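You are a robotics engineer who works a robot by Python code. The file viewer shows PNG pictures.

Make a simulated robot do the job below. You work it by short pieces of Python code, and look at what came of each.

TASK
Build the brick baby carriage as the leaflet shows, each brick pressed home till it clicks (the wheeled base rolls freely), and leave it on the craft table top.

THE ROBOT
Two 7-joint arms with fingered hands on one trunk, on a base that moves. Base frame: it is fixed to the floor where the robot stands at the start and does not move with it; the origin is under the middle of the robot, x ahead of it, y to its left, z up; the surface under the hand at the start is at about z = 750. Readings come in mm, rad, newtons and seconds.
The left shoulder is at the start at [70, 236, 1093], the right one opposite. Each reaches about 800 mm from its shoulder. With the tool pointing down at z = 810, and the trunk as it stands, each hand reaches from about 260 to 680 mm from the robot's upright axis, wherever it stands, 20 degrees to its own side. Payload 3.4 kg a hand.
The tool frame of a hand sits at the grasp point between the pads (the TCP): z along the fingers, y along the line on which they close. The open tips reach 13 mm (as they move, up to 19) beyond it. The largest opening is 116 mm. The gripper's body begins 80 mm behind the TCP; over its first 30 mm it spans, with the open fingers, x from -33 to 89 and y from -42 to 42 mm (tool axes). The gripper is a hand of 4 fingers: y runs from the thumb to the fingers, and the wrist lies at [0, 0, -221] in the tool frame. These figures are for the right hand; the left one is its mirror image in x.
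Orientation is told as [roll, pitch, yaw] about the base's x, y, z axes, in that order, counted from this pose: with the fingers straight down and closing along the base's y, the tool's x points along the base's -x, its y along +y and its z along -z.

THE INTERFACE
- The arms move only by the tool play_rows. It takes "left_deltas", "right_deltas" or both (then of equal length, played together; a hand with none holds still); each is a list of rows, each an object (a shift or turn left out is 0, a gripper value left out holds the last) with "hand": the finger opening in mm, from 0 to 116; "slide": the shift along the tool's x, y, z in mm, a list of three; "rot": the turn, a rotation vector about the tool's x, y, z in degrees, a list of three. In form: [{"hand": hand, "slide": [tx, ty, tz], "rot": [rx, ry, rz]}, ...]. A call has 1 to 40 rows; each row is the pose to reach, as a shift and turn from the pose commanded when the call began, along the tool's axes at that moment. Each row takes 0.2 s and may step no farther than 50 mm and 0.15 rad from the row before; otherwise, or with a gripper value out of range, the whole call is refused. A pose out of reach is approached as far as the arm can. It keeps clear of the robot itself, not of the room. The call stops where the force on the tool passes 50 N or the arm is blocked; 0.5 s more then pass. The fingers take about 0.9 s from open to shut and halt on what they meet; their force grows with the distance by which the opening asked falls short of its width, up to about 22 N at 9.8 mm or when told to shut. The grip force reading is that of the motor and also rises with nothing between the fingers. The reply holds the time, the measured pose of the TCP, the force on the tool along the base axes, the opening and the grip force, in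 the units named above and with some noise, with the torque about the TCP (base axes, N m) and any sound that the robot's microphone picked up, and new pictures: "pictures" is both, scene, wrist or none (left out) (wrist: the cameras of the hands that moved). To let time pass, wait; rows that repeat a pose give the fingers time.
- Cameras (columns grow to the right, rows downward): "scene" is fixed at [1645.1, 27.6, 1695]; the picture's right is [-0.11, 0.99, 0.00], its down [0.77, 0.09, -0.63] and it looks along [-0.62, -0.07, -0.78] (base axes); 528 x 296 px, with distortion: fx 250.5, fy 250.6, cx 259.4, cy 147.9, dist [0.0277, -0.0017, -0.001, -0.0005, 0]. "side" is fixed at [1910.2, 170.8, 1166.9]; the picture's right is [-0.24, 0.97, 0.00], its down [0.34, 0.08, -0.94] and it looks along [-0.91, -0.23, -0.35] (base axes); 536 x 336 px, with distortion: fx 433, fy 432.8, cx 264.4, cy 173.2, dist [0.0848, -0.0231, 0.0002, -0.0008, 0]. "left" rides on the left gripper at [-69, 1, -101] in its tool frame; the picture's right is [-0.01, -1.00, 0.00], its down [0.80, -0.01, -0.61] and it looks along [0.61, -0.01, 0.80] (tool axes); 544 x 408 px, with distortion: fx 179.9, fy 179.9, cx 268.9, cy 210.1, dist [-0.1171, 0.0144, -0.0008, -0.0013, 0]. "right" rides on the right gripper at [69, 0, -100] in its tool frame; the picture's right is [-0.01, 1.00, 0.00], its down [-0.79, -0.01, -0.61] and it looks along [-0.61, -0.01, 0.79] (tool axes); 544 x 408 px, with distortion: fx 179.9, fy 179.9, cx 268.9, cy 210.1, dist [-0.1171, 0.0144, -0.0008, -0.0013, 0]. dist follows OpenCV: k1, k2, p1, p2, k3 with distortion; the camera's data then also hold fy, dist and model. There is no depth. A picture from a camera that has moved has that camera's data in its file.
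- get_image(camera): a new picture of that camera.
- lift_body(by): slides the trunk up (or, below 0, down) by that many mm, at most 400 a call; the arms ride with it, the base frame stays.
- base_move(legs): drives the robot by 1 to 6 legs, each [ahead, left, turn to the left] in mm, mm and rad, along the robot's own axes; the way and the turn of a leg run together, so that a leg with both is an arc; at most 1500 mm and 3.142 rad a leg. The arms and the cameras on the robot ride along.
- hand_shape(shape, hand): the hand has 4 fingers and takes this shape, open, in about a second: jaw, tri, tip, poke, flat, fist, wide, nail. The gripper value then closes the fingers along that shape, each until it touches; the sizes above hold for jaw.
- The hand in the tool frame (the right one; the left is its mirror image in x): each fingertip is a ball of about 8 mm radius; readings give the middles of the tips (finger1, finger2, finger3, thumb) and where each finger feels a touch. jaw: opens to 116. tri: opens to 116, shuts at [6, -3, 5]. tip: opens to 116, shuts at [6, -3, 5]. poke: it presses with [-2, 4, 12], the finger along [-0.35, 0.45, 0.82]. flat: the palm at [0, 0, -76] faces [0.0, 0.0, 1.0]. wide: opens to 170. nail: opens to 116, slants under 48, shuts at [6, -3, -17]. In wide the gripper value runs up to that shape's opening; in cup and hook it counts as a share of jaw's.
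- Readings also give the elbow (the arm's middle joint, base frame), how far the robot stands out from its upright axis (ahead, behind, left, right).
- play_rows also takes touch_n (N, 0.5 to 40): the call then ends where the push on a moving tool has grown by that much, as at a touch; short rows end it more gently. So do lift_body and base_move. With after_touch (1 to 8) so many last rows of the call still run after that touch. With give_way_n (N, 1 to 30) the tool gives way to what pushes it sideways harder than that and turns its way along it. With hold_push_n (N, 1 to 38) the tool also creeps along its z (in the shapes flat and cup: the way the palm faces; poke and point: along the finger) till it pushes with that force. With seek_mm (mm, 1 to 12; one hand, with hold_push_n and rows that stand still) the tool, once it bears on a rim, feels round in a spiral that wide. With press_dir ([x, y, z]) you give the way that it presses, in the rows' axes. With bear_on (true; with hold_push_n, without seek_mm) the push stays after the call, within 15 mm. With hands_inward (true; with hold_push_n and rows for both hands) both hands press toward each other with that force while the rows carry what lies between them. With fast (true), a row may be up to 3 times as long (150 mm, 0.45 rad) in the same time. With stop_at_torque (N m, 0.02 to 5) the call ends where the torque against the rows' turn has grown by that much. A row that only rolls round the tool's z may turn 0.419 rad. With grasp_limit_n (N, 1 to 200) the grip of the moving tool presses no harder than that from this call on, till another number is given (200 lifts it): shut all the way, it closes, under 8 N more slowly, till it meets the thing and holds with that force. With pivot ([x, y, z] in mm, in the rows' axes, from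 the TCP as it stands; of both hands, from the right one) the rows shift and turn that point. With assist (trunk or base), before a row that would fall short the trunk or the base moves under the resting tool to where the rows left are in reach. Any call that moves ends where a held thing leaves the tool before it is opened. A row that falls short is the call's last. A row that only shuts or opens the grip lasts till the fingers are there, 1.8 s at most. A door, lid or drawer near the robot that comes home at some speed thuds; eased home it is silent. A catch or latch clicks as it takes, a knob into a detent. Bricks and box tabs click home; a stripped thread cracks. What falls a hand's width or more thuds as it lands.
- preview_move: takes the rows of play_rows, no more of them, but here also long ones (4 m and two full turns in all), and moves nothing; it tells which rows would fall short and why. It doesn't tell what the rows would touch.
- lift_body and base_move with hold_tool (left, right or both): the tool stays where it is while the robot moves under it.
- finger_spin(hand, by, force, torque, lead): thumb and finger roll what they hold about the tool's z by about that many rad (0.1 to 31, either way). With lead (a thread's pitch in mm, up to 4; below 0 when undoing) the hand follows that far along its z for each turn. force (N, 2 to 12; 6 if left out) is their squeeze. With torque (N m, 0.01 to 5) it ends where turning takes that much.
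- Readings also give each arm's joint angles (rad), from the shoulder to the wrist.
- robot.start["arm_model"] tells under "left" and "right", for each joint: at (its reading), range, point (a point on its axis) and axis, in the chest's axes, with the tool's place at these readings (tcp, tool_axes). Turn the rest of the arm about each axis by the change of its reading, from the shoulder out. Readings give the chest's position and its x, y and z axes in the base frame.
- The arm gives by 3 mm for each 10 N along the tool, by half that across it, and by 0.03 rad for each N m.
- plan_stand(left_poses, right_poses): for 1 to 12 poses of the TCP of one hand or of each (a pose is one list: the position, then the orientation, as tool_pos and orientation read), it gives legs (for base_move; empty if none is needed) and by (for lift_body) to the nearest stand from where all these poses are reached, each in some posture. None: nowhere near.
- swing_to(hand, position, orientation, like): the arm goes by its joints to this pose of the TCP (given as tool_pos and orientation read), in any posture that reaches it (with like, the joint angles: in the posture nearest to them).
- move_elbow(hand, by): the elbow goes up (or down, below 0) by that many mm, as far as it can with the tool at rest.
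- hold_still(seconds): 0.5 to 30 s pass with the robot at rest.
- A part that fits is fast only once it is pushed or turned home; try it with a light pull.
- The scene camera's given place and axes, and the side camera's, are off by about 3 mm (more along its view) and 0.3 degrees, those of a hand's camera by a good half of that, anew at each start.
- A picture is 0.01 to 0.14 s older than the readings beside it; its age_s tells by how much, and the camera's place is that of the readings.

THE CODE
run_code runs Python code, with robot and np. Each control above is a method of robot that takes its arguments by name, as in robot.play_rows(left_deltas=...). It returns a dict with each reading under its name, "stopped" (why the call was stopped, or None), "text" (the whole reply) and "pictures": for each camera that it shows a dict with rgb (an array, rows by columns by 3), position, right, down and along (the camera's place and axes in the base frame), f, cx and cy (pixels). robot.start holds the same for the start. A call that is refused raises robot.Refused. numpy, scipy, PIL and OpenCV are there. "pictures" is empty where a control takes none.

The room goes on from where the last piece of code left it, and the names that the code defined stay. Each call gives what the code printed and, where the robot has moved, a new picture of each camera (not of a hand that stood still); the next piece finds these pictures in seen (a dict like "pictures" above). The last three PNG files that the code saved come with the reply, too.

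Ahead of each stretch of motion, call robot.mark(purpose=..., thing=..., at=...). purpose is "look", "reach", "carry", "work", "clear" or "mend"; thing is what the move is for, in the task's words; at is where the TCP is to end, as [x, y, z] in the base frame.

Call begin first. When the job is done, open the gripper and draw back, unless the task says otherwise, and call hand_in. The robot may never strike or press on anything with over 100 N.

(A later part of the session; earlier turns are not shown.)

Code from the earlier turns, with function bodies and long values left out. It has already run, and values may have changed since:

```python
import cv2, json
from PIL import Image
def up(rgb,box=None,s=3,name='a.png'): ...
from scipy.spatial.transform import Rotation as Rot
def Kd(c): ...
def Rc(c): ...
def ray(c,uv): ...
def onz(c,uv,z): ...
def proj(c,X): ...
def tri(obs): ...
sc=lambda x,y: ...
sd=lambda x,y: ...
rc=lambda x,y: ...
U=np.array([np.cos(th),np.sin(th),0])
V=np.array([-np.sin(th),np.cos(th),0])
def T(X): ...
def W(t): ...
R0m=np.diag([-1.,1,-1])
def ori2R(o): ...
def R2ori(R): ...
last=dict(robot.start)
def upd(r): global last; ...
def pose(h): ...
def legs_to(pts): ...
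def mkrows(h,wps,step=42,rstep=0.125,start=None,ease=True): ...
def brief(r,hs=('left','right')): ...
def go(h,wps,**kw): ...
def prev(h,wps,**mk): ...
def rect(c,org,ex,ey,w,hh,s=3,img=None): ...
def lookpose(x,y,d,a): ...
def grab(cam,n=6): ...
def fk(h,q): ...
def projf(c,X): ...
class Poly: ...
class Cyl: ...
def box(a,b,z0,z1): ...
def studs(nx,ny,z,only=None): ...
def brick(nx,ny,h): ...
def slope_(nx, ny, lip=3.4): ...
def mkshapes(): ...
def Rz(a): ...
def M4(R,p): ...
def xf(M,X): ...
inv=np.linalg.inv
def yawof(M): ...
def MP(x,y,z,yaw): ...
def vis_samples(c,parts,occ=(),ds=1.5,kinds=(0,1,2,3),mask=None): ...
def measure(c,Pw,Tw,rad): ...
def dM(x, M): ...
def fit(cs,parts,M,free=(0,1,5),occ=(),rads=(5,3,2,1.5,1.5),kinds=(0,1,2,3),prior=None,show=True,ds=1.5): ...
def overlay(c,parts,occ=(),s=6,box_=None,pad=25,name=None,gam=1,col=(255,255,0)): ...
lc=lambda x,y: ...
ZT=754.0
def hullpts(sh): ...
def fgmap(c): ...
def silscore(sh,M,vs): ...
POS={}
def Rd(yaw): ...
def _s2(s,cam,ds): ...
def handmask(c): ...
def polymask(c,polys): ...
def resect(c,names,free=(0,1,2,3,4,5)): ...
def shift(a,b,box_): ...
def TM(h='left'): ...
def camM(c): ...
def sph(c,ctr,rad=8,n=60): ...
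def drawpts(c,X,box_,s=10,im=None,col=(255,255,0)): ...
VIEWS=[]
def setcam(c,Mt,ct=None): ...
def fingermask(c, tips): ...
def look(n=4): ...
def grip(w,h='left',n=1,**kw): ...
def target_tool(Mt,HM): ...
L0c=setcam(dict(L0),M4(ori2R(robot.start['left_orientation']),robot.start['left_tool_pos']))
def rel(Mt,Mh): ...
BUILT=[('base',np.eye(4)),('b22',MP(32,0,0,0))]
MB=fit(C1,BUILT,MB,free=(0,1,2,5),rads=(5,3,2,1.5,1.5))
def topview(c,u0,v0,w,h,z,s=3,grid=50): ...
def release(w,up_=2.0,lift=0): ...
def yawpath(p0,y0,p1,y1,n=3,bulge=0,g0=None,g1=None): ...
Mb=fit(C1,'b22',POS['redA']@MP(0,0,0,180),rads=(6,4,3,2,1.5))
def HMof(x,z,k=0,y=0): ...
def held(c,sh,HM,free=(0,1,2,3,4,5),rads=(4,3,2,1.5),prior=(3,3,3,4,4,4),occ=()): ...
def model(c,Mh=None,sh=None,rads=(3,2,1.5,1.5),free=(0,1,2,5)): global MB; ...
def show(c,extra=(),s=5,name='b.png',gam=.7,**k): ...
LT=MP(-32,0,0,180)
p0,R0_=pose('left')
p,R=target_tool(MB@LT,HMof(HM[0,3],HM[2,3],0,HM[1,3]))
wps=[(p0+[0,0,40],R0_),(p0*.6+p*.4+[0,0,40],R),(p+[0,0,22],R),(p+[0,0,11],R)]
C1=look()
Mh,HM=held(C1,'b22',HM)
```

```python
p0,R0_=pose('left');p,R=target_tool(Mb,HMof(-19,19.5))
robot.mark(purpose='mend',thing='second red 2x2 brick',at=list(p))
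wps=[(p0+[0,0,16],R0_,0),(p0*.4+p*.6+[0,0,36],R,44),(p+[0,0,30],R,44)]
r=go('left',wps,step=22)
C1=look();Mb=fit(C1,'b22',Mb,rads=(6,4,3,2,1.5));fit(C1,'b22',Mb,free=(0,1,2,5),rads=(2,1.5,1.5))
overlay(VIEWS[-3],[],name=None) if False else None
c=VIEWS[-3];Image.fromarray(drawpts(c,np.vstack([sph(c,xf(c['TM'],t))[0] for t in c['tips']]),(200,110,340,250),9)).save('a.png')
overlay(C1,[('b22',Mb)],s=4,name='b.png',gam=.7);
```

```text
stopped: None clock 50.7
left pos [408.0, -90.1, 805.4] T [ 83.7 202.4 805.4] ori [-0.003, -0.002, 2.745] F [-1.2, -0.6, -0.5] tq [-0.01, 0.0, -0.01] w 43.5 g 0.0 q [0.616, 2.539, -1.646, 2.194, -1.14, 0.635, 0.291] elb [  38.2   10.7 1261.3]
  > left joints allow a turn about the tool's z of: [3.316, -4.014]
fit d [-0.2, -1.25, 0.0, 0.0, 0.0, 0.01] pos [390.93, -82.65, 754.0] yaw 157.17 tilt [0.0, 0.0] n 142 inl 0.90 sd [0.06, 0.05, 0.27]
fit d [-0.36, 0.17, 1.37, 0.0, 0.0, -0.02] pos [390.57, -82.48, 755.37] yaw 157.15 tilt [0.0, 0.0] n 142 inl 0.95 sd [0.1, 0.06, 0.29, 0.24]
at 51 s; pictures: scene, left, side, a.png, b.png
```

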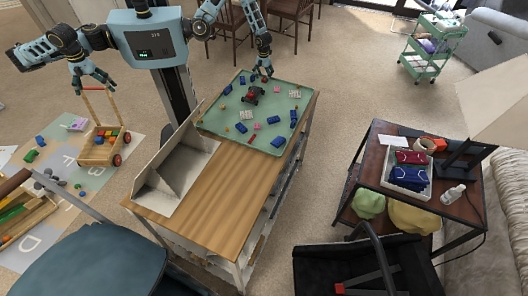

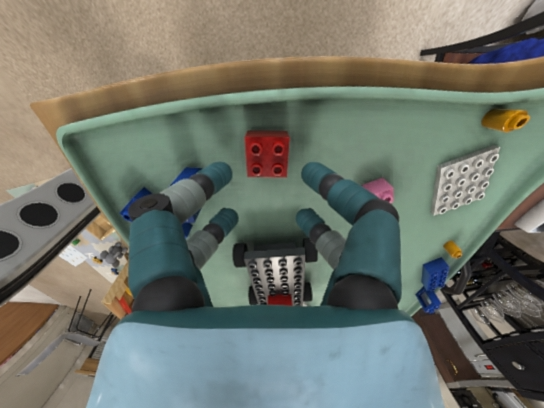

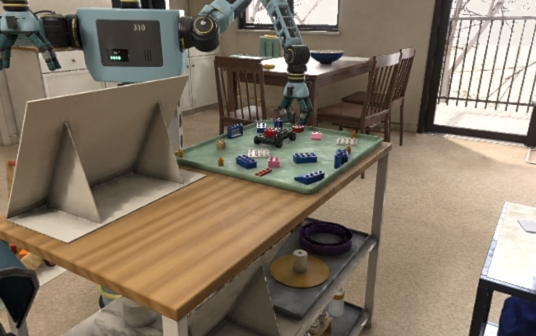

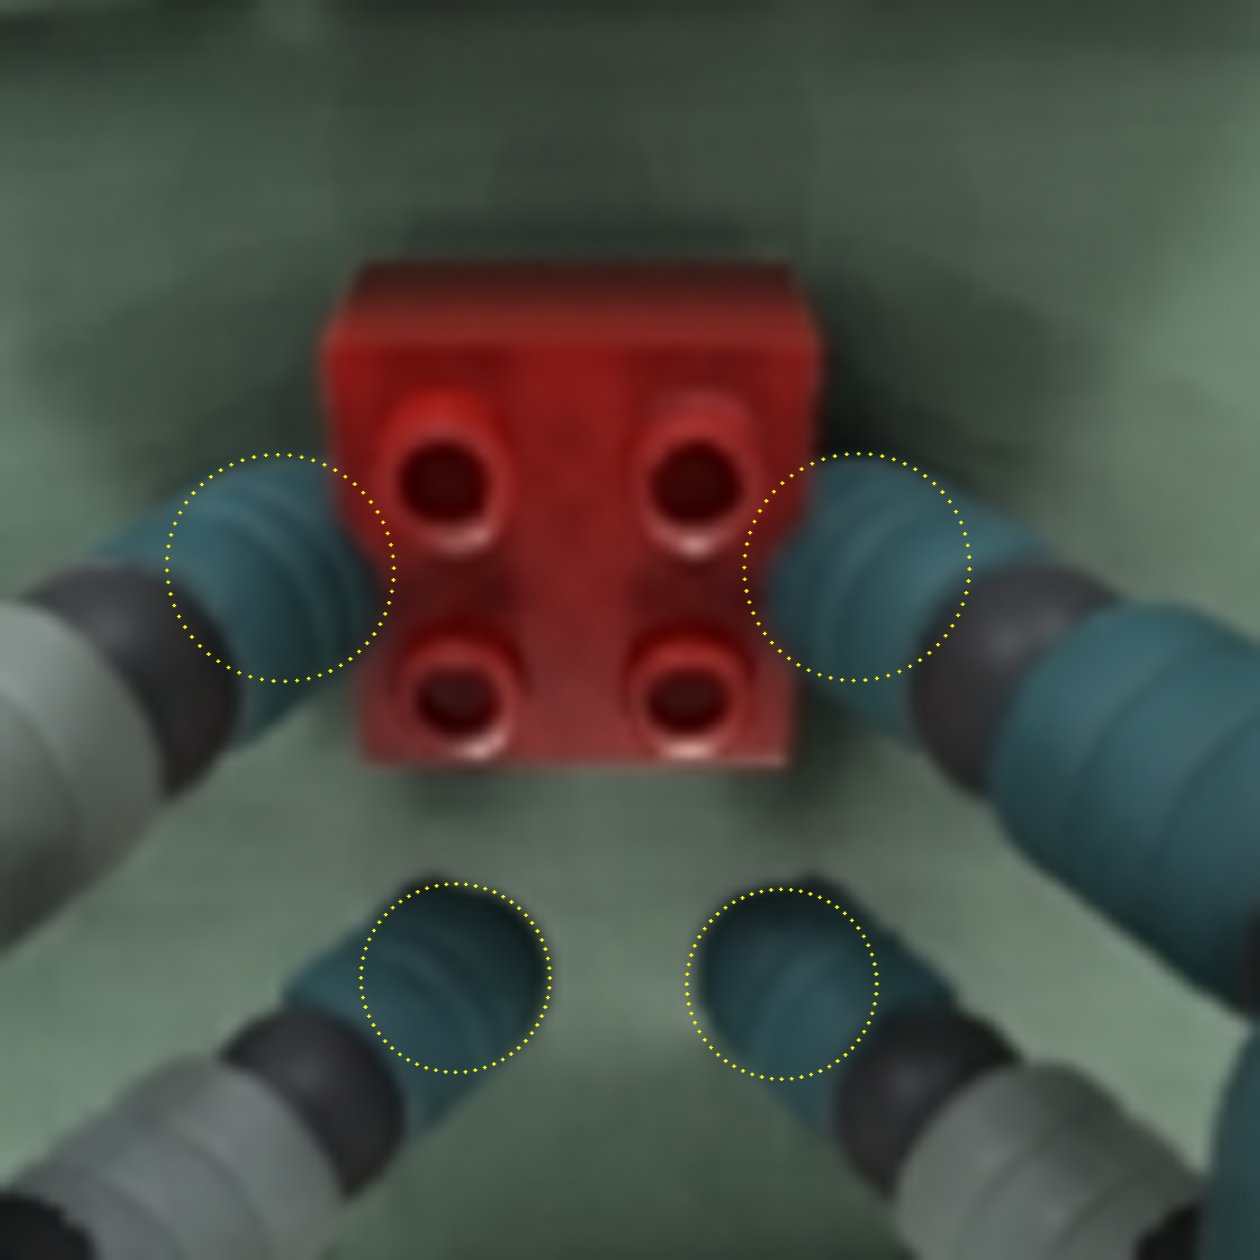

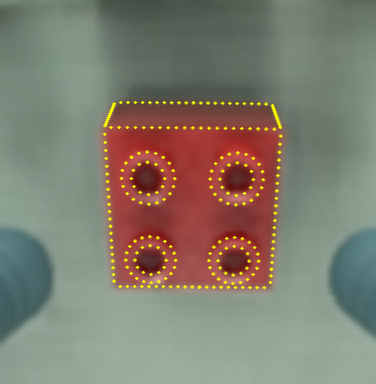

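```python
def descend(Mb,sh,HM,w,tol=1.2,step=12,occ=()):
    p,R=target_tool(Mb,HM);p0,_=pose('left')
    wps=[(p,R,w)] if p0[2]-p[2]<24 else [(p+[0,0,18],R,w),(p,R,w)]
    r=go('left',wps,step=step)
    c=look();M=fit(c,sh,Mb,rads=(4,3,2,1.5),occ=occ);M=fit(c,sh,M,free=(0,1,2,5),rads=(2,1.5,1.5),prior=(9,9,1,9,9,9),occ=occ);H=inv(TM())@M
    print('  before closing: in tool',np.round(H[:3,3],2).tolist(),'want',HM[:3,3]);return c,M,H
C1,Mb,H=descend(Mb,'b22',HMof(-19,17.5),42)
if abs(H[2,3]-17.5)<1.5:
    r=grip(18)
    C1=look();Mh,HM=held(C1,'b22',H)
```

```text
stopped: None clock 52.1
left pos [409.1, -89.4, 770.5] T [ 84.5 203.4 770.5] ori [-0.001, 0.002, 2.744] F [-1.2, 0.3, -0.6] tq [-0.02, -0.02, -0.01] w 42.2 g 0.0 q [0.609, 2.429, -1.702, 2.152, -1.215, 0.559, 0.356] elb [  37.8   35.8 1245. ]
  > left joints allow a turn about the tool's z of: [3.316, -4.538]
fit d [0.47, -0.53, 0.0, 0.0, 0.0, 0.34] pos [391.41, -83.18, 754.0] yaw 157.51 tilt [0.0, 0.0] n 138 inl 0.92 sd [0.05, 0.04, 0.21]
fit d [-0.13, 0.05, 0.35, 0.0, 0.0, 0.02] pos [391.27, -83.13, 754.35] yaw 157.53 tilt [0.0, 0.0] n 138 inl 0.94 sd [0.08, 0.05, 0.18, 0.21]
  before closing: in tool [-18.9, 1.14, 16.11] want [-19.    0.   17.5]
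stopped: None clock 53.3
left pos [407.3, -87.8, 772.0] T [ 82.3 204.4 772. ] ori [-0.001, 0.0, 2.744] F [-0.3, -0.3, 1.4] tq [-0.04, 0.01, 0.0] w 21.3 g 10.2 q [0.607, 2.431, -1.7, 2.154, -1.215, 0.56, 0.356] elb [  37.1   36.7 1244.1]
  > left_mean force: [0.15, 0.23, 1.28]
  > left_touch: [[-19.1, 15.8, 3.9], -, -, [-19.2, -15.1, 3.5]]
  > right_mean force: [0.03, -0.13, 0.05]
  > left joints allow a turn about the tool's z of: [3.316, -4.538]
[[-19.5, 17.8, 4.3], [19.1, 4.7, -0.7], [18.7, -5.0, -1.1], [-18.8, -17.2, 3.5]]
fit d [0.3, 1.21, -0.48, 0.01, -0.03, -0.1] pos [389.74, -80.3, 755.4] yaw 157.43 tilt [0.08, -0.05] n 97 inl 0.78 sd [0.12, 0.16, 0.24, 0.51, 0.41, 0.3]
  in tool [-19.09, -0.1, 16.6] drot [0.02, 0.02, 0.1]
at 53 s; pictures: scene, left, side
```

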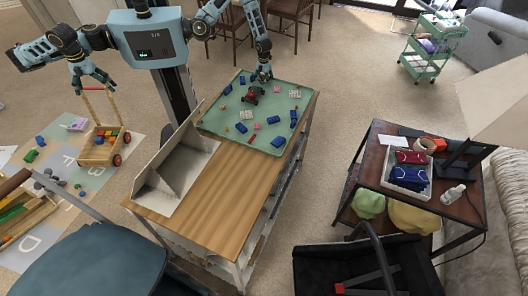

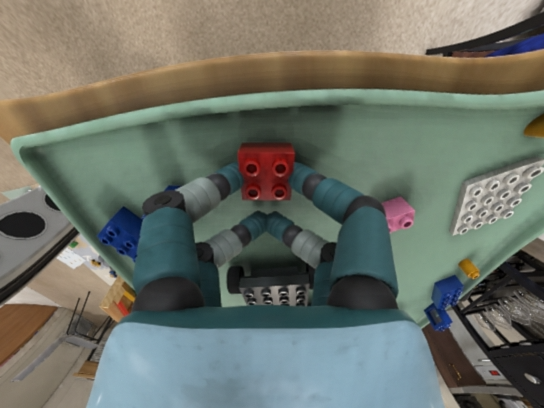

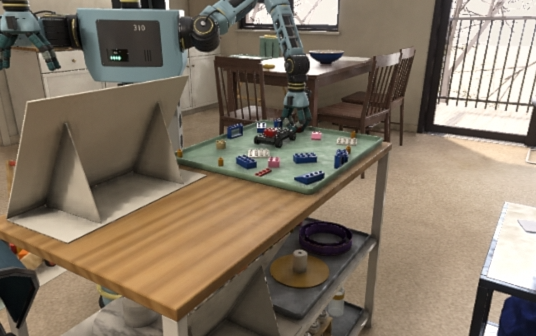

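```python
def carry(wps,w=0,h='left',**mk):
    rows=mkrows(h,wps,**mk)
    if w is not None:
        for x in rows:x['hand']=float(w)
    r=upd(robot.play_rows(**{h+'_deltas':rows}));brief(r,(h,));return r
p0,R0_=pose('left');p,R=target_tool(MB@LT,HMof(HM[0,3],HM[2,3],0,HM[1,3]))
wps=[(p0+[0,0,42],R0_),(p0*.6+p*.4+[0,0,42],R),(p+[0,0,24],R),(p+[0,0,10],R)]
robot.mark(purpose='carry',thing='second red 2x2 brick',at=list(p))
r=carry(wps,step=22)
C1=look();Mh,HM=held(C1,'b22',HM);model(C1,Mh,'b22',rads=(5,3,2,1.5,1.5));rel(MB@LT,Mh);show(C1,[('b22',Mh)])
```

```text
stopped: None clock 55.8
left pos [534.9, -129.8, 812.7] T [216.6 204.6 812.7] ori [0.001, -0.002, 2.855] F [0.5, -0.4, -1.1] tq [-0.01, 0.0, -0.03] w 18.5 g 21.7 q [0.333, 2.433, -1.161, 2.36, -1.223, 0.62, 0.946] elb [  88.2   69.5 1278.7]
  > left_touch: [[-18.8, 16.3, 3.9], -, -, [-18.5, -15.4, 3.9]]
  > left joints allow a turn about the tool's z of: [4.014, -2.269]
fit d [-0.64, -0.1, 0.27, 0.71, 0.81, 0.02] pos [515.94, -124.41, 796.41] yaw 163.82 tilt [1.03, -0.67] n 108 inl 0.88 sd [0.11, 0.14, 0.23, 0.47, 0.31, 0.29]
  in tool [-19.68, 0.18, 16.33] drot [0.45, -0.98, -0.02]
fit d [1.16, -0.09, 0.37, 0.0, 0.0, -0.04] pos [546.57, -131.84, 787.91] yaw -16.47 tilt [0.0, 0.0] n 263 inl 0.67 sd [0.05, 0.05, 0.14, 0.06]
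REL pos [-0.52, 1.56, 8.5] rot [-0.35, -1.18, 0.28]
at 56 s; pictures: scene, left, side, b.png
```

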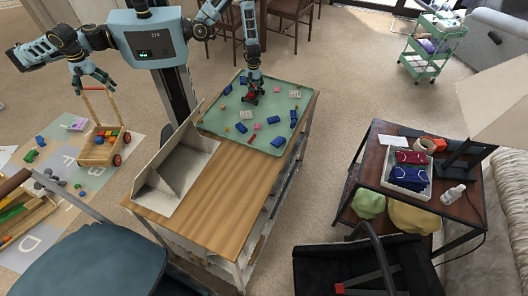

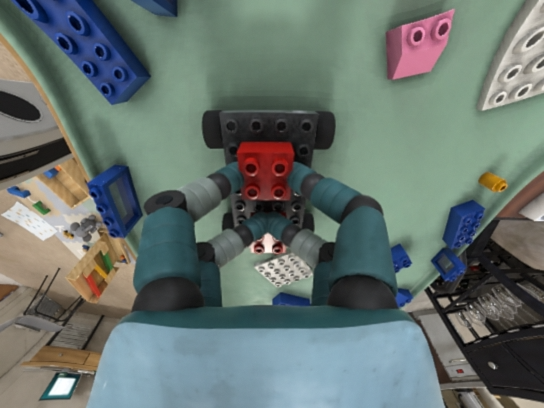

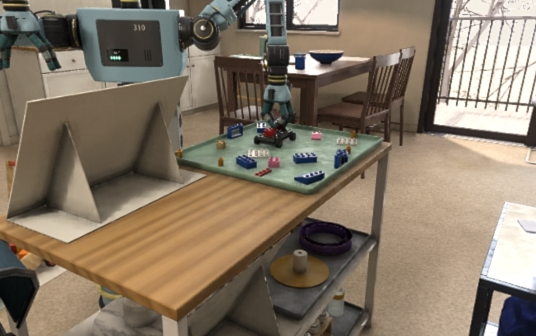

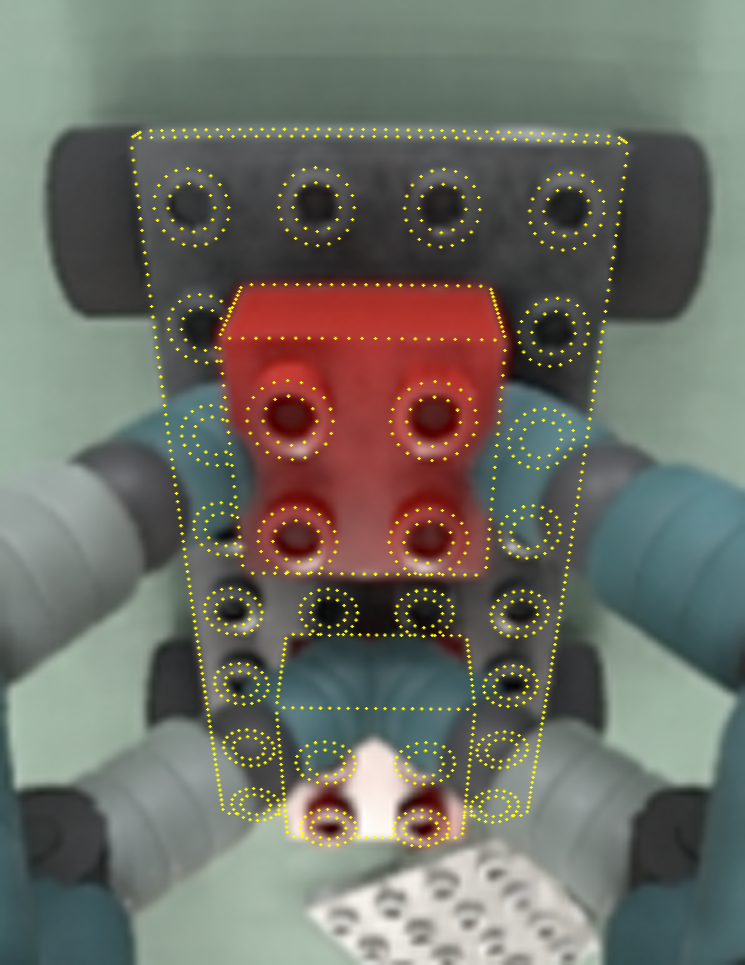

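```python
def seat(sh,LT,Mh,touch=4,fixtilt=False,over=1.0):
    Mt=MB@LT;T0=TM()
    if fixtilt: X=Mt@inv(Mh)@T0
    else:
        dy=np.radians((yawof(Mt)-yawof(Mh)+180)%360-180)
        X=M4(Rz(dy),Mt[:3,3])@M4(np.eye(3),-Mh[:3,3])@T0
    h=Mh[2,3]-Mt[2,3];p=X[:3,3];R=X[:3,:3]
    wps=[(p+[0,0,min(h,max(5.5,h-3))],R),(p-[0,0,over],R)]
    r=go('left',wps,step=3,rstep=.03,ease=False,touch_n=touch);print(r['left_fingertips']);return r
def check(sh,LT,s=5,**k):
    global C1,Mh,HM,XR
    C1=look();Mh,HM=held(C1,sh,HM,**k);model(C1,Mh,sh);XR=rel(MB@LT,Mh);show(C1,[(sh,Mh)],s=s);return XR
def press(F,n=6,**k):
    r=upd(robot.play_rows(left_deltas=[{}]*n,hold_push_n=F,**k));brief(r,('left',));print(r['left_fingertips']);return 'click' in r['text']
robot.mark(purpose='work',thing='second red 2x2 brick',at=list(p))
r=seat('b22',LT,Mh)
X=check('b22',LT)
if np.hypot(*X[:2,3])<1.0:
    ok=press(15);X=check('b22',LT)
```

```text
stopped: stopped in row 4 (left hand): the force on the tool changed by as much as was asked; the commanded pose now lies on the row's line, as far along as the tool got clock 57.3
left pos [535.0, -129.2, 807.0] T [216.5 205.2 807. ] ori [0.001, -0.004, 2.855] F [-0.3, -1.3, 1.6] tq [-0.02, 0.04, 0.03] w 18.5 g 21.8 q [0.316, 2.412, -1.162, 2.346, -1.239, 0.606, 0.956] elb [  86.6   74.6 1275.6]
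  > left_touch: [[-18.8, 15.8, 4.0], -, -, [-19.4, -14.7, 4.6]]
  > left joints allow a turn about the tool's z of: [4.014, -2.443]
  > stopped in row 4 (left hand): the force on the tool changed by as much as was asked; the commanded pose now lies on the row's line, as far along as the tool got
[[-19.5, 17.8, 4.3], [19.2, 2.2, -0.3], [19.9, -4.3, -0.6], [-18.9, -15.8, 3.3]]
fit d [-0.13, -0.06, 0.24, 0.04, 0.74, -0.34] pos [515.88, -123.87, 790.98] yaw 163.47 tilt [1.88, -0.75] n 107 inl 0.92 sd [0.11, 0.15, 0.23, 0.49, 0.3, 0.29]
  in tool [-19.79, 0.27, 16.1] drot [-0.17, -0.72, 0.34]
fit d [0.22, -1.17, 0.04, 0.0, 0.0, 0.02] pos [546.79, -133.01, 787.94] yaw -16.44 tilt [0.0, 0.0] n 237 inl 0.67 sd [0.05, 0.05, 0.13, 0.07]
REL pos [0.24, -0.02, 3.04] rot [-0.19, -2.02, -0.09]
stopped: None clock 58.8
left pos [534.3, -128.2, 803.2] T [215.6 205.9 803.2] ori [0.001, -0.007, 2.856] F [0.6, -0.1, 11.1] tq [0.01, 0.19, -0.01] w 18.8 g 21.7 q [0.298, 2.398, -1.155, 2.342, -1.258, 0.597, 0.977] elb [  89.1   79.5 1272.1]
  > left_mean force: [-0.04, 0.13, 8.42]
  > left_touch: [[-18.1, 16.7, 4.6], -, -, [-18.6, -15.0, 4.3]]
  > right_mean force: [0.27, 0.11, -0.03]
  > left joints allow a turn about the tool's z of: [4.014, -2.443]
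[[-19.5, 17.8, 4.3], [19.2, 2.2, -0.3], [19.9, -4.3, -0.6], [-19.7, -17.2, 4.2]]
fit d [0.02, -0.03, 0.47, -0.26, 0.41, -0.01] pos [515.14, -122.9, 787.71] yaw 163.51 tilt [2.46, -0.54] n 106 inl 0.93 sd [0.11, 0.14, 0.21, 0.46, 0.3, 0.27]
  in tool [-19.77, 0.3, 15.63] drot [-0.37, -0.32, 0.01]
fit d [-0.94, 1.05, -0.43, 0.0, 0.0, 0.03] pos [545.86, -131.96, 787.52] yaw -16.41 tilt [0.0, 0.0] n 245 inl 0.65 sd [0.05, 0.05, 0.12, 0.06]
REL pos [0.02, -0.01, 0.2] rot [0.18, -2.51, -0.08]
at 59 s; pictures: scene, left, side, b.png
```

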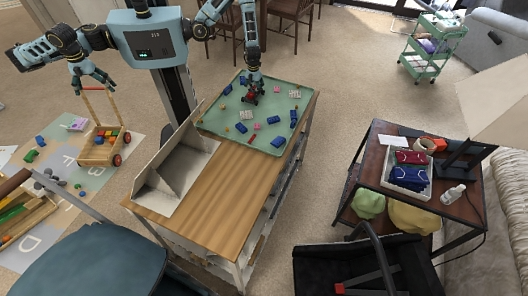

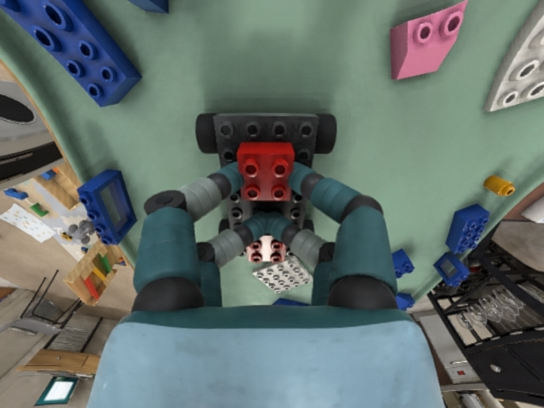

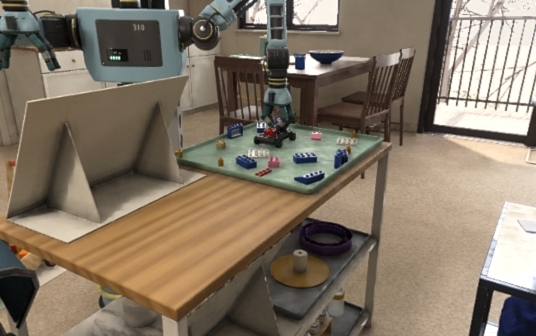

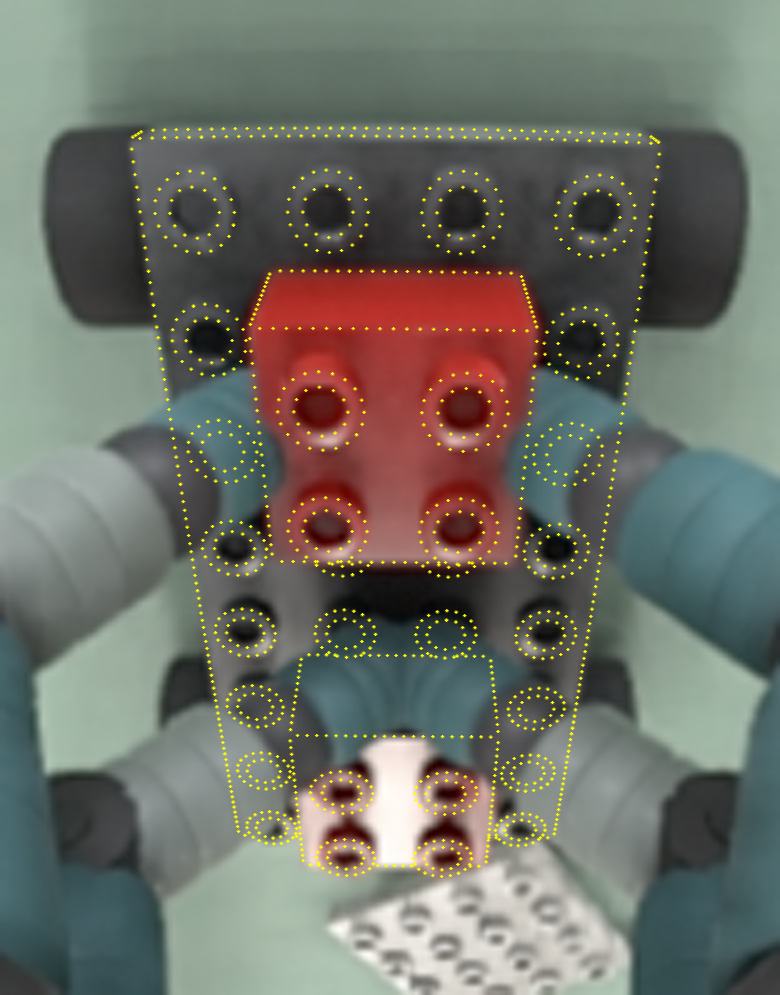

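```python
ok=press(20,6);X=check('b22',LT,s=4)
```

```text
stopped: None clock 60.1
left pos [534.9, -129.3, 802.8] T [216.5 205.  802.8] ori [0.0, -0.011, 2.849] F [0.7, 0.6, 19.7] tq [0.05, 0.35, 0.07] w 18.9 g 22.2 q [0.291, 2.393, -1.152, 2.339, -1.264, 0.595, 0.979] elb [  89.7   80.8 1268.2]
  > left_mean force: [-0.44, -0.01, 16.97]
  > left_touch: [[-18.5, 17.4, 5.2], -, -, [-18.4, -16.1, 4.0]]
  > right_mean force: [-0.09, -0.04, 0.07]
  > left joints allow a turn about the tool's z of: [4.014, -2.443]
  > heard: click
[[-18.6, 16.3, 3.6], [19.2, 2.2, -0.3], [19.9, -4.3, -0.6], [-19.7, -17.2, 4.2]]
fit d [0.33, 0.04, 0.71, -0.96, -1.29, 0.22] pos [516.05, -123.79, 788.1] yaw 163.30 tilt [1.36, 0.28] n 110 inl 0.90 sd [0.11, 0.14, 0.22, 0.47, 0.29, 0.28]
  in tool [-19.47, 0.16, 14.92] drot [-0.55, 1.51, -0.21]
fit d [0.91, -0.8, 0.5, 0.0, 0.0, 0.03] pos [546.77, -132.76, 788.02] yaw -16.38 tilt [0.0, 0.0] n 223 inl 0.72 sd [0.05, 0.06, 0.12, 0.07]
REL pos [-0.0, 0.06, 0.08] rot [0.66, -1.23, -0.31]
at 60 s; pictures: scene, side, b.png
```

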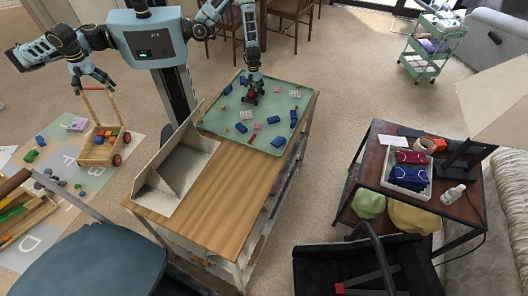

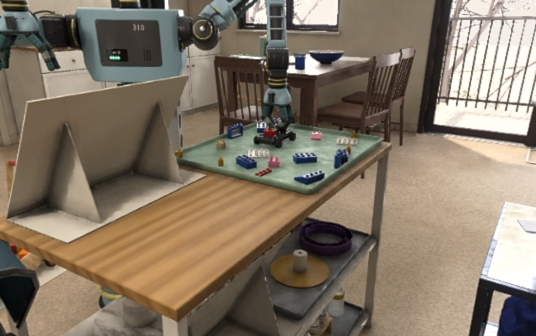

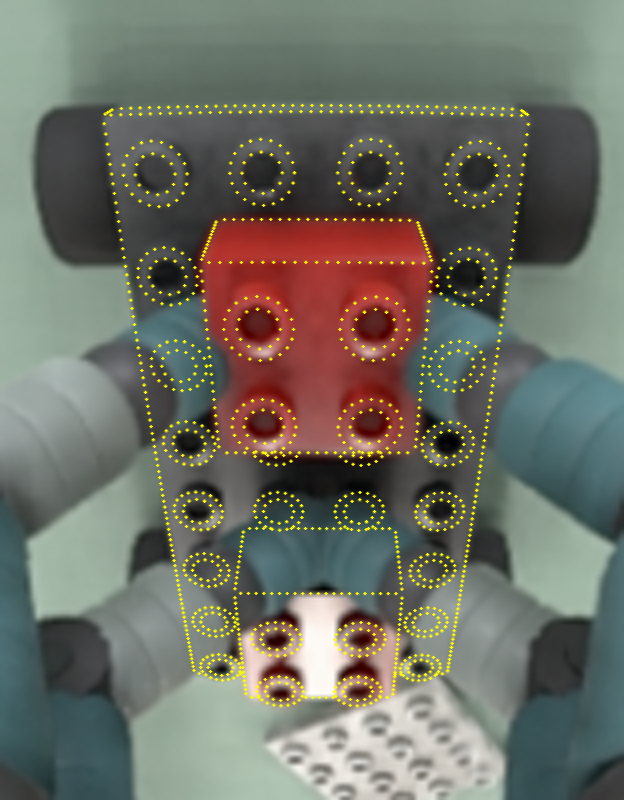

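```python
BUILT.append(('b22',MP(-32,0,0,0)))
def curyaw(): 
    R=pose('left')[1];return yawof(M4(R@R0m,[0,0,0]))
def near(a,b,per=360): return a+np.round((b-a)/per)*per
def leave(w,wps,F=None,lift=30,**mk):
    """open, rise, and go on along wps in one call"""
    p0,R0_=pose('left');F=last['left_force'][2] if F is None else F;u0=max(1.5,.3*F)
    pre=[{'slide':[0,0,-u0*.8],'hand':float(w)},{'slide':[0,0,-u0-1],'hand':float(w)}]
    last['left_gripper_width']=w
    rows=mkrows('left',[(p0+[0,0,lift],R0_,w)]+wps,**mk)
    rows=[x for x in rows if -x['slide'][2]>u0+2 or np.hypot(*x['slide'][:2])>1]
    r=upd(robot.play_rows(left_deltas=pre+rows));brief(r,('left',));return r
Mb=POS['whiteB']@MP(0,0,0,180)
p,R=target_tool(Mb,HMof(0,13));p0,_=pose('left')
robot.mark(purpose='reach',thing='white 4x4 plate',at=list(p))
r=leave(44,yawpath(p0+[0,0,38],163.5,p+[0,0,62],195.5,3,bulge=8,g0=44,g1=116),lift=38,step=28)
r=upd(robot.hand_shape(shape='jaw',hand='left'))
C1=look();Mb=fit(C1,'p44',Mb,rads=(5,3,2,1.5));fit(C1,'p44',Mb,free=(0,1,2,5),rads=(2,1.5,1.5));model(C1,rads=(5,3,2,1.5));show(C1,[('p44',Mb)],s=4)
```

```text
stopped: None clock 62.9
left pos [691.4, -148.7, 822.9] T [371.1 235.8 822.9] ori [0.009, 0.008, -2.866] F [0.4, -1.0, -0.1] tq [0.01, 0.0, 0.01] w 114.1 g 0.0 q [-0.087, 2.159, -0.394, 2.152, -1.246, 0.867, 1.925] elb [ 140.6  150.6 1230.8]
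  > left joints allow a turn about the tool's z of: [4.887, -1.396]
fit d [1.11, 1.17, 0.0, 0.0, 0.0, -0.15] pos [692.72, -149.62, 754.0] yaw -164.61 tilt [0.0, 0.0] n 332 inl 0.79 sd [0.05, 0.05, 0.11]
fit d [-0.34, -0.05, 0.93, 0.0, 0.0, 0.06] pos [692.38, -149.67, 754.93] yaw -164.55 tilt [0.0, 0.0] n 326 inl 0.82 sd [0.08, 0.05, 0.19, 0.1]
fit d [1.17, 0.78, -1.23, 0.0, 0.0, 0.06] pos [547.94, -131.98, 786.78] yaw -16.32 tilt [0.0, 0.0] n 256 inl 0.71 sd [0.04, 0.08, 0.17, 0.08]
at 64 s; pictures: scene, left, side, b.png
```

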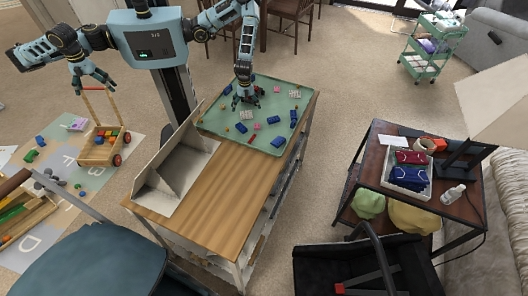

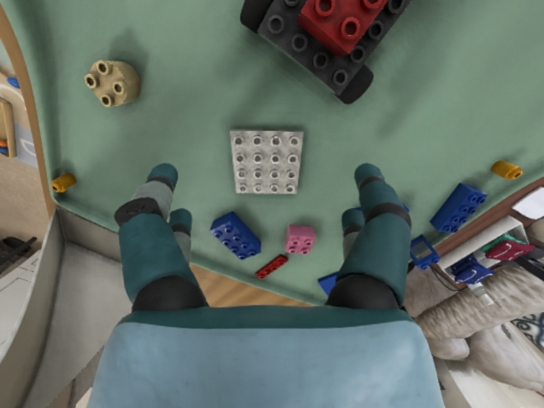

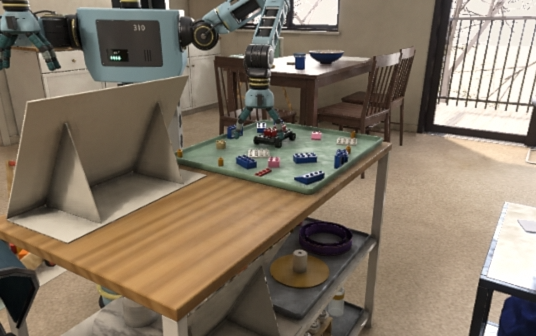

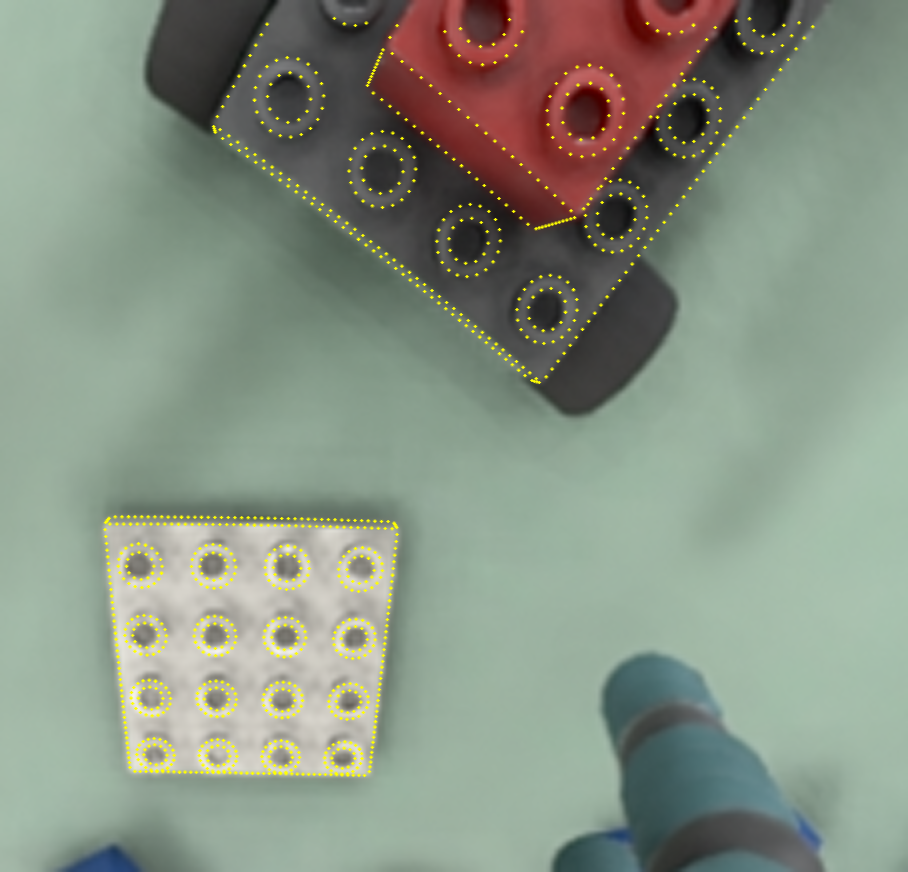

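```python
p,R=target_tool(Mb,HMof(0,13))
r=go('left',[(p+[0,0,25],R,74),(p+[0,0,5],R,74)],step=16)
r=go('left',[(p-[0,0,4],R)],step=2,ease=False,touch_n=2.5);print(r['left_fingertips'])
C1=look();Mh,H=held(C1,'p44',inv(TM())@Mb)
```

```text
stopped: None clock 65.3
left pos [692.6, -153.0, 773.0] T [373.6 232.1 773. ] ori [-0.003, 0.001, -2.876] F [0.3, -0.2, -1.1] tq [0.01, -0.02, 0.0] w 67.7 g 0.1 q [-0.325, 2.08, -0.286, 2.103, -1.398, 0.798, 2.019] elb [ 156.8  173.2 1203.8]
  > left joints allow a turn about the tool's z of: [4.887, -1.396]
stopped: None clock 67.0
left pos [693.7, -149.0, 768.0] T [373.4 236.2 768. ] ori [0.001, 0.002, -2.877] F [-4.8, 0.2, 24.8] tq [-0.11, -0.05, 0.0] w 74.6 g 0.1 q [-0.353, 2.061, -0.267, 2.077, -1.405, 0.798, 2.007] elb [ 158.4  178.5 1195.1]
  > left joints allow a turn about the tool's z of: [4.887, -1.396]
[[-19.2, 45.0, 4.6], [18.4, 46.2, 5.2], [18.7, -44.8, 5.0], [-19.2, -44.8, 4.5]]
fit d [-0.83, -1.12, 0.95, -0.51, -0.09, -0.77] pos [691.89, -150.74, 754.95] yaw -165.39 tilt [-0.08, 0.51] n 311 inl 0.93 sd [0.07, 0.04, 0.11, 0.21, 0.17, 0.09]
  in tool [-2.23, 1.19, 13.04] drot [-0.52, -0.05, 0.77]
at 67 s; pictures: scene, left, side
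```

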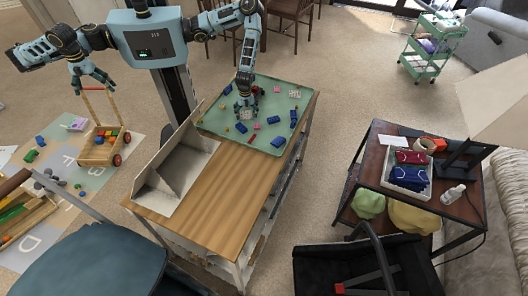

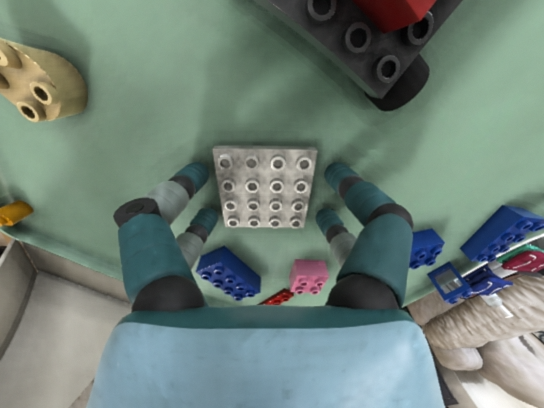

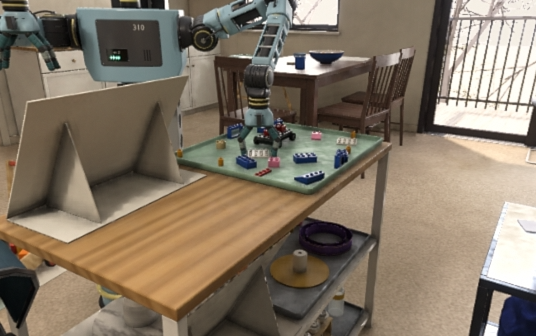

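```python
ZT=754.6
r=upd(robot.play_rows(left_deltas=[{'slide':[0,0,-4.2]}]));brief(r,('left',))
r=upd(robot.play_rows(left_deltas=[{'hand':50}]*3,hold_push_n=3,grasp_limit_n=10));brief(r,('left',));print(r['left_fingertips'])
C1=look();Mh,HM=held(C1,'p44',H);overlay(C1,[('p44',Mh)],s=6,name='b.png');
```

```text
stopped: None clock 67.6
left pos [693.4, -146.7, 769.5] T [372.4 238.3 769.5] ori [0.0, 0.001, -2.875] F [-1.5, 0.0, 8.7] tq [-0.05, -0.02, -0.02] w 74.6 g 0.1 q [-0.342, 2.065, -0.276, 2.08, -1.4, 0.799, 2.004] elb [ 156.6  175.1 1198.8]
  > left joints allow a turn about the tool's z of: [4.887, -1.396]
stopped: None clock 69.2
left pos [693.0, -148.4, 776.6] T [372.6 236.5 776.6] ori [-0.001, 0.0, -2.879] F [-0.8, 0.9, 14.3] tq [0.09, -0.06, 0.01] w 38.3 g 1.3 q [-0.311, 2.077, -0.293, 2.093, -1.386, 0.806, 1.998] elb [ 156.9  171.2 1205.4]
  > left_mean force: [-1.24, 0.04, 11.28]
  > right_mean force: [-0.02, -0.24, -0.08]
  > left joints allow a turn about the tool's z of: [4.887, -1.047]
[[-18.4, 25.1, 3.5], [18.8, 26.4, 4.2], [18.5, -26.6, 3.9], [-18.0, -26.8, 4.2]]
fit d [0.66, 2.29, -0.49, 3.69, -13.25, 0.4] pos [691.81, -147.83, 763.06] yaw -165.12 tilt [-13.06, -3.27] n 162 inl 0.67 sd [0.1, 0.1, 0.31, 0.67, 0.52, 0.17]
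  in tool [-1.0, -0.85, 13.54] drot [0.13, 13.75, -0.41]
at 69 s; pictures: scene, left, side, b.png
```

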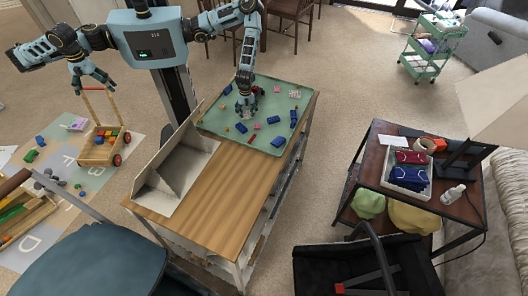

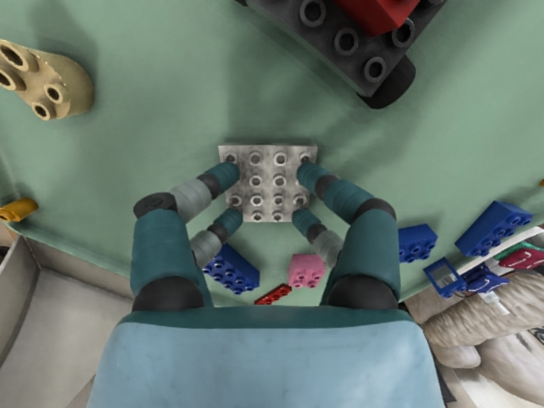

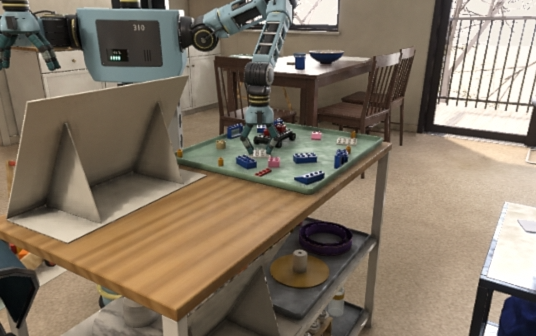

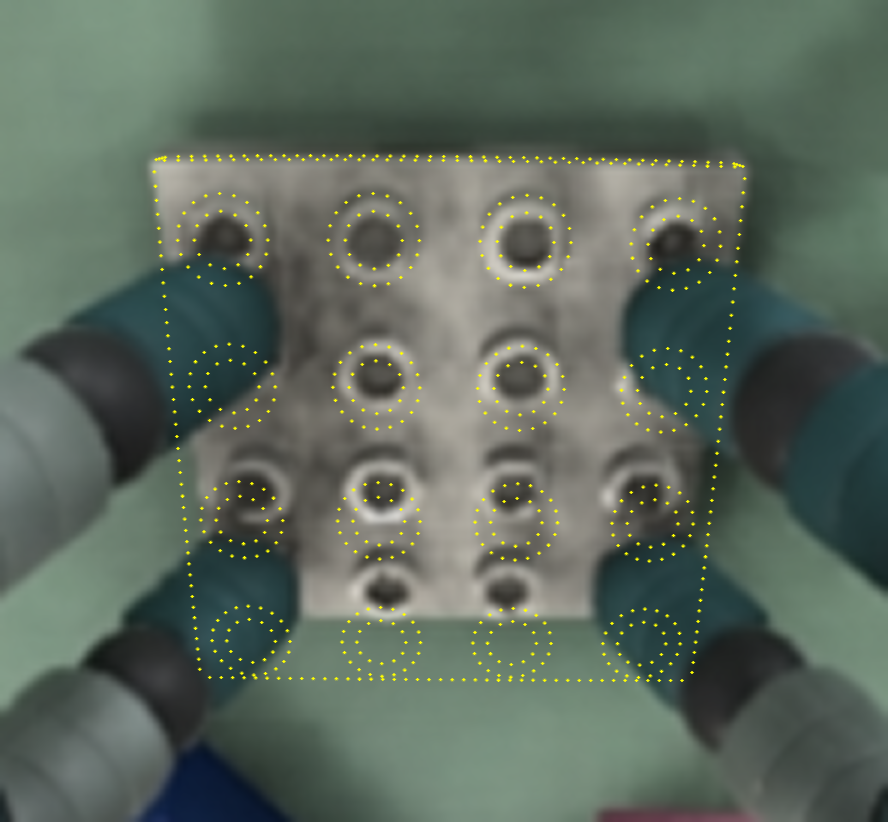

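```python
robot.mark(purpose='mend',thing='white 4x4 plate',at=list(p))
p0,R0_=pose('left')
rows=[{'slide':[0,0,-9],'hand':40},{'slide':[0,0,-12],'hand':60},{'slide':[0,0,-12],'hand':72}]
r=upd(robot.play_rows(left_deltas=rows));brief(r,('left',))
C1=look();Mb[2,3]=ZT;Mb=fit(C1,'p44',Mb,rads=(5,3,2,1.5));M_=fit(C1,'p44',Mb,free=(0,1,2,3,4,5),rads=(2,1.5,1.5));print(xf(inv(TM()),M_[:3,3]))
p,R=target_tool(M_,HMof(0,13));R=Rd(yawof(M_))
r=go('left',[(p+[0,0,3],R),(p-[0,0,3],R)],step=5,ease=False);print(r['left_fingertips'])
C1=look();Mh,H=held(C1,'p44',inv(TM())@M_)
```

```text
stopped: None clock 70.4
left pos [692.2, -147.4, 785.1] T [371.5 237.2 785.1] ori [0.0, -0.002, -2.877] F [-1.3, -0.1, -0.1] tq [-0.01, 0.01, -0.01] w 69.9 g 0.1 q [-0.264, 2.093, -0.318, 2.103, -1.358, 0.82, 1.979] elb [ 154.4  169.4 1205.7]
  > left joints allow a turn about the tool's z of: [4.887, -1.396]
fit d [-1.67, 1.72, 0.0, 0.0, 0.0, -0.36] pos [691.05, -147.9, 754.6] yaw -164.97 tilt [0.0, 0.0] n 309 inl 0.55 sd [0.04, 0.05, 0.1]
fit d [-0.56, -0.33, 1.74, -0.57, -0.13, -0.08] pos [690.49, -148.23, 756.34] yaw -165.06 tilt [-0.13, 0.57] n 304 inl 0.90 sd [0.08, 0.04, 0.14, 0.26, 0.2, 0.1]
[-1.8  0.4 28.8]
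stopped: None clock 71.8
left pos [691.0, -148.5, 769.0] T [370.7 235.8 769. ] ori [0.0, -0.002, -2.879] F [0.2, -1.1, 3.2] tq [0.02, 0.0, 0.03] w 69.7 g 0.0 q [-0.332, 2.066, -0.29, 2.089, -1.407, 0.796, 2.007] elb [ 156.7  177.1 1198.6]
  > left joints allow a turn about the tool's z of: [4.887, -1.396]
[[-19.3, 43.8, 3.5], [19.1, 44.2, 4.1], [19.1, -44.0, 3.7], [-17.7, -43.6, 5.4]]
fit d [0.48, 0.25, -0.1, 0.21, 0.26, -0.19] pos [690.97, -147.98, 756.24] yaw -165.25 tilt [0.13, 0.36] n 290 inl 0.87 sd [0.08, 0.04, 0.11, 0.22, 0.17, 0.1]
  in tool [0.13, -0.51, 12.76] drot [0.27, -0.2, 0.19]
at 72 s; pictures: scene, left, side
```

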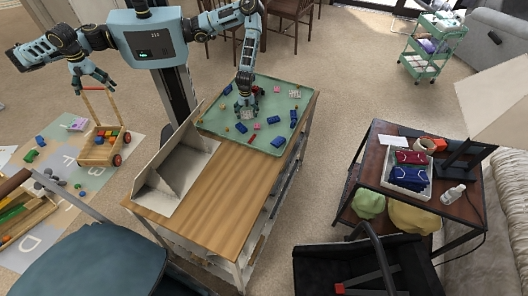

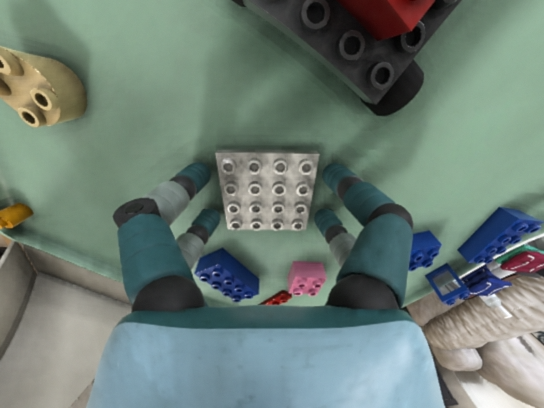

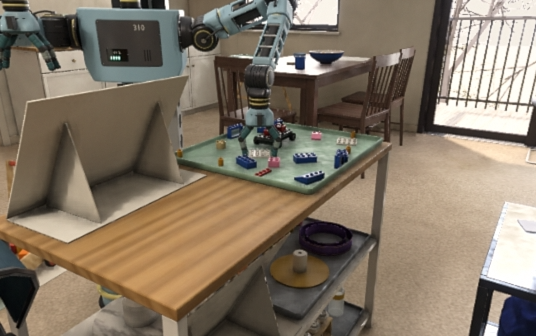

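```python
ZT=755.5
r=upd(robot.play_rows(left_deltas=[{'slide':[0,0,2],'hand':64},{'slide':[0,0,2],'hand':59},{'slide':[0,0,2],'hand':59}],grasp_limit_n=10));brief(r,('left',));print(r['left_fingertips'])
C1=look();Mh,H=held(C1,'p44',H);overlay(C1,[('p44',Mh)],s=6,name='b.png');
```

```text
stopped: None clock 72.9
left pos [692.0, -150.9, 770.2] T [372.4 233.9 770.2] ori [-0.005, 0.001, -2.874] F [-2.2, -2.3, 18.7] tq [0.03, 0.05, 0.09] w 51.7 g 0.8 q [-0.337, 2.068, -0.279, 2.089, -1.407, 0.801, 2.016] elb [ 155.8  176.4 1198.9]
  > left_mean force: [-2.44, -0.6, 18.33]
  > right_mean force: [0.15, 0.06, -0.13]
  > left joints allow a turn about the tool's z of: [4.887, -1.396]
[[-18.8, 34.3, 3.9], [19.2, 33.3, 4.5], [19.5, -32.8, 3.8], [-18.9, -34.2, 4.2]]
fit d [-0.13, 1.17, -2.58, 0.36, 0.11, -0.16] pos [691.86, -149.14, 754.86] yaw -165.11 tilt [0.15, -0.32] n 215 inl 0.87 sd [0.11, 0.07, 0.17, 0.32, 0.21, 0.15]
  in tool [0.31, -1.66, 15.35] drot [0.38, -0.01, 0.16]
at 73 s; pictures: scene, left, side, b.png
```

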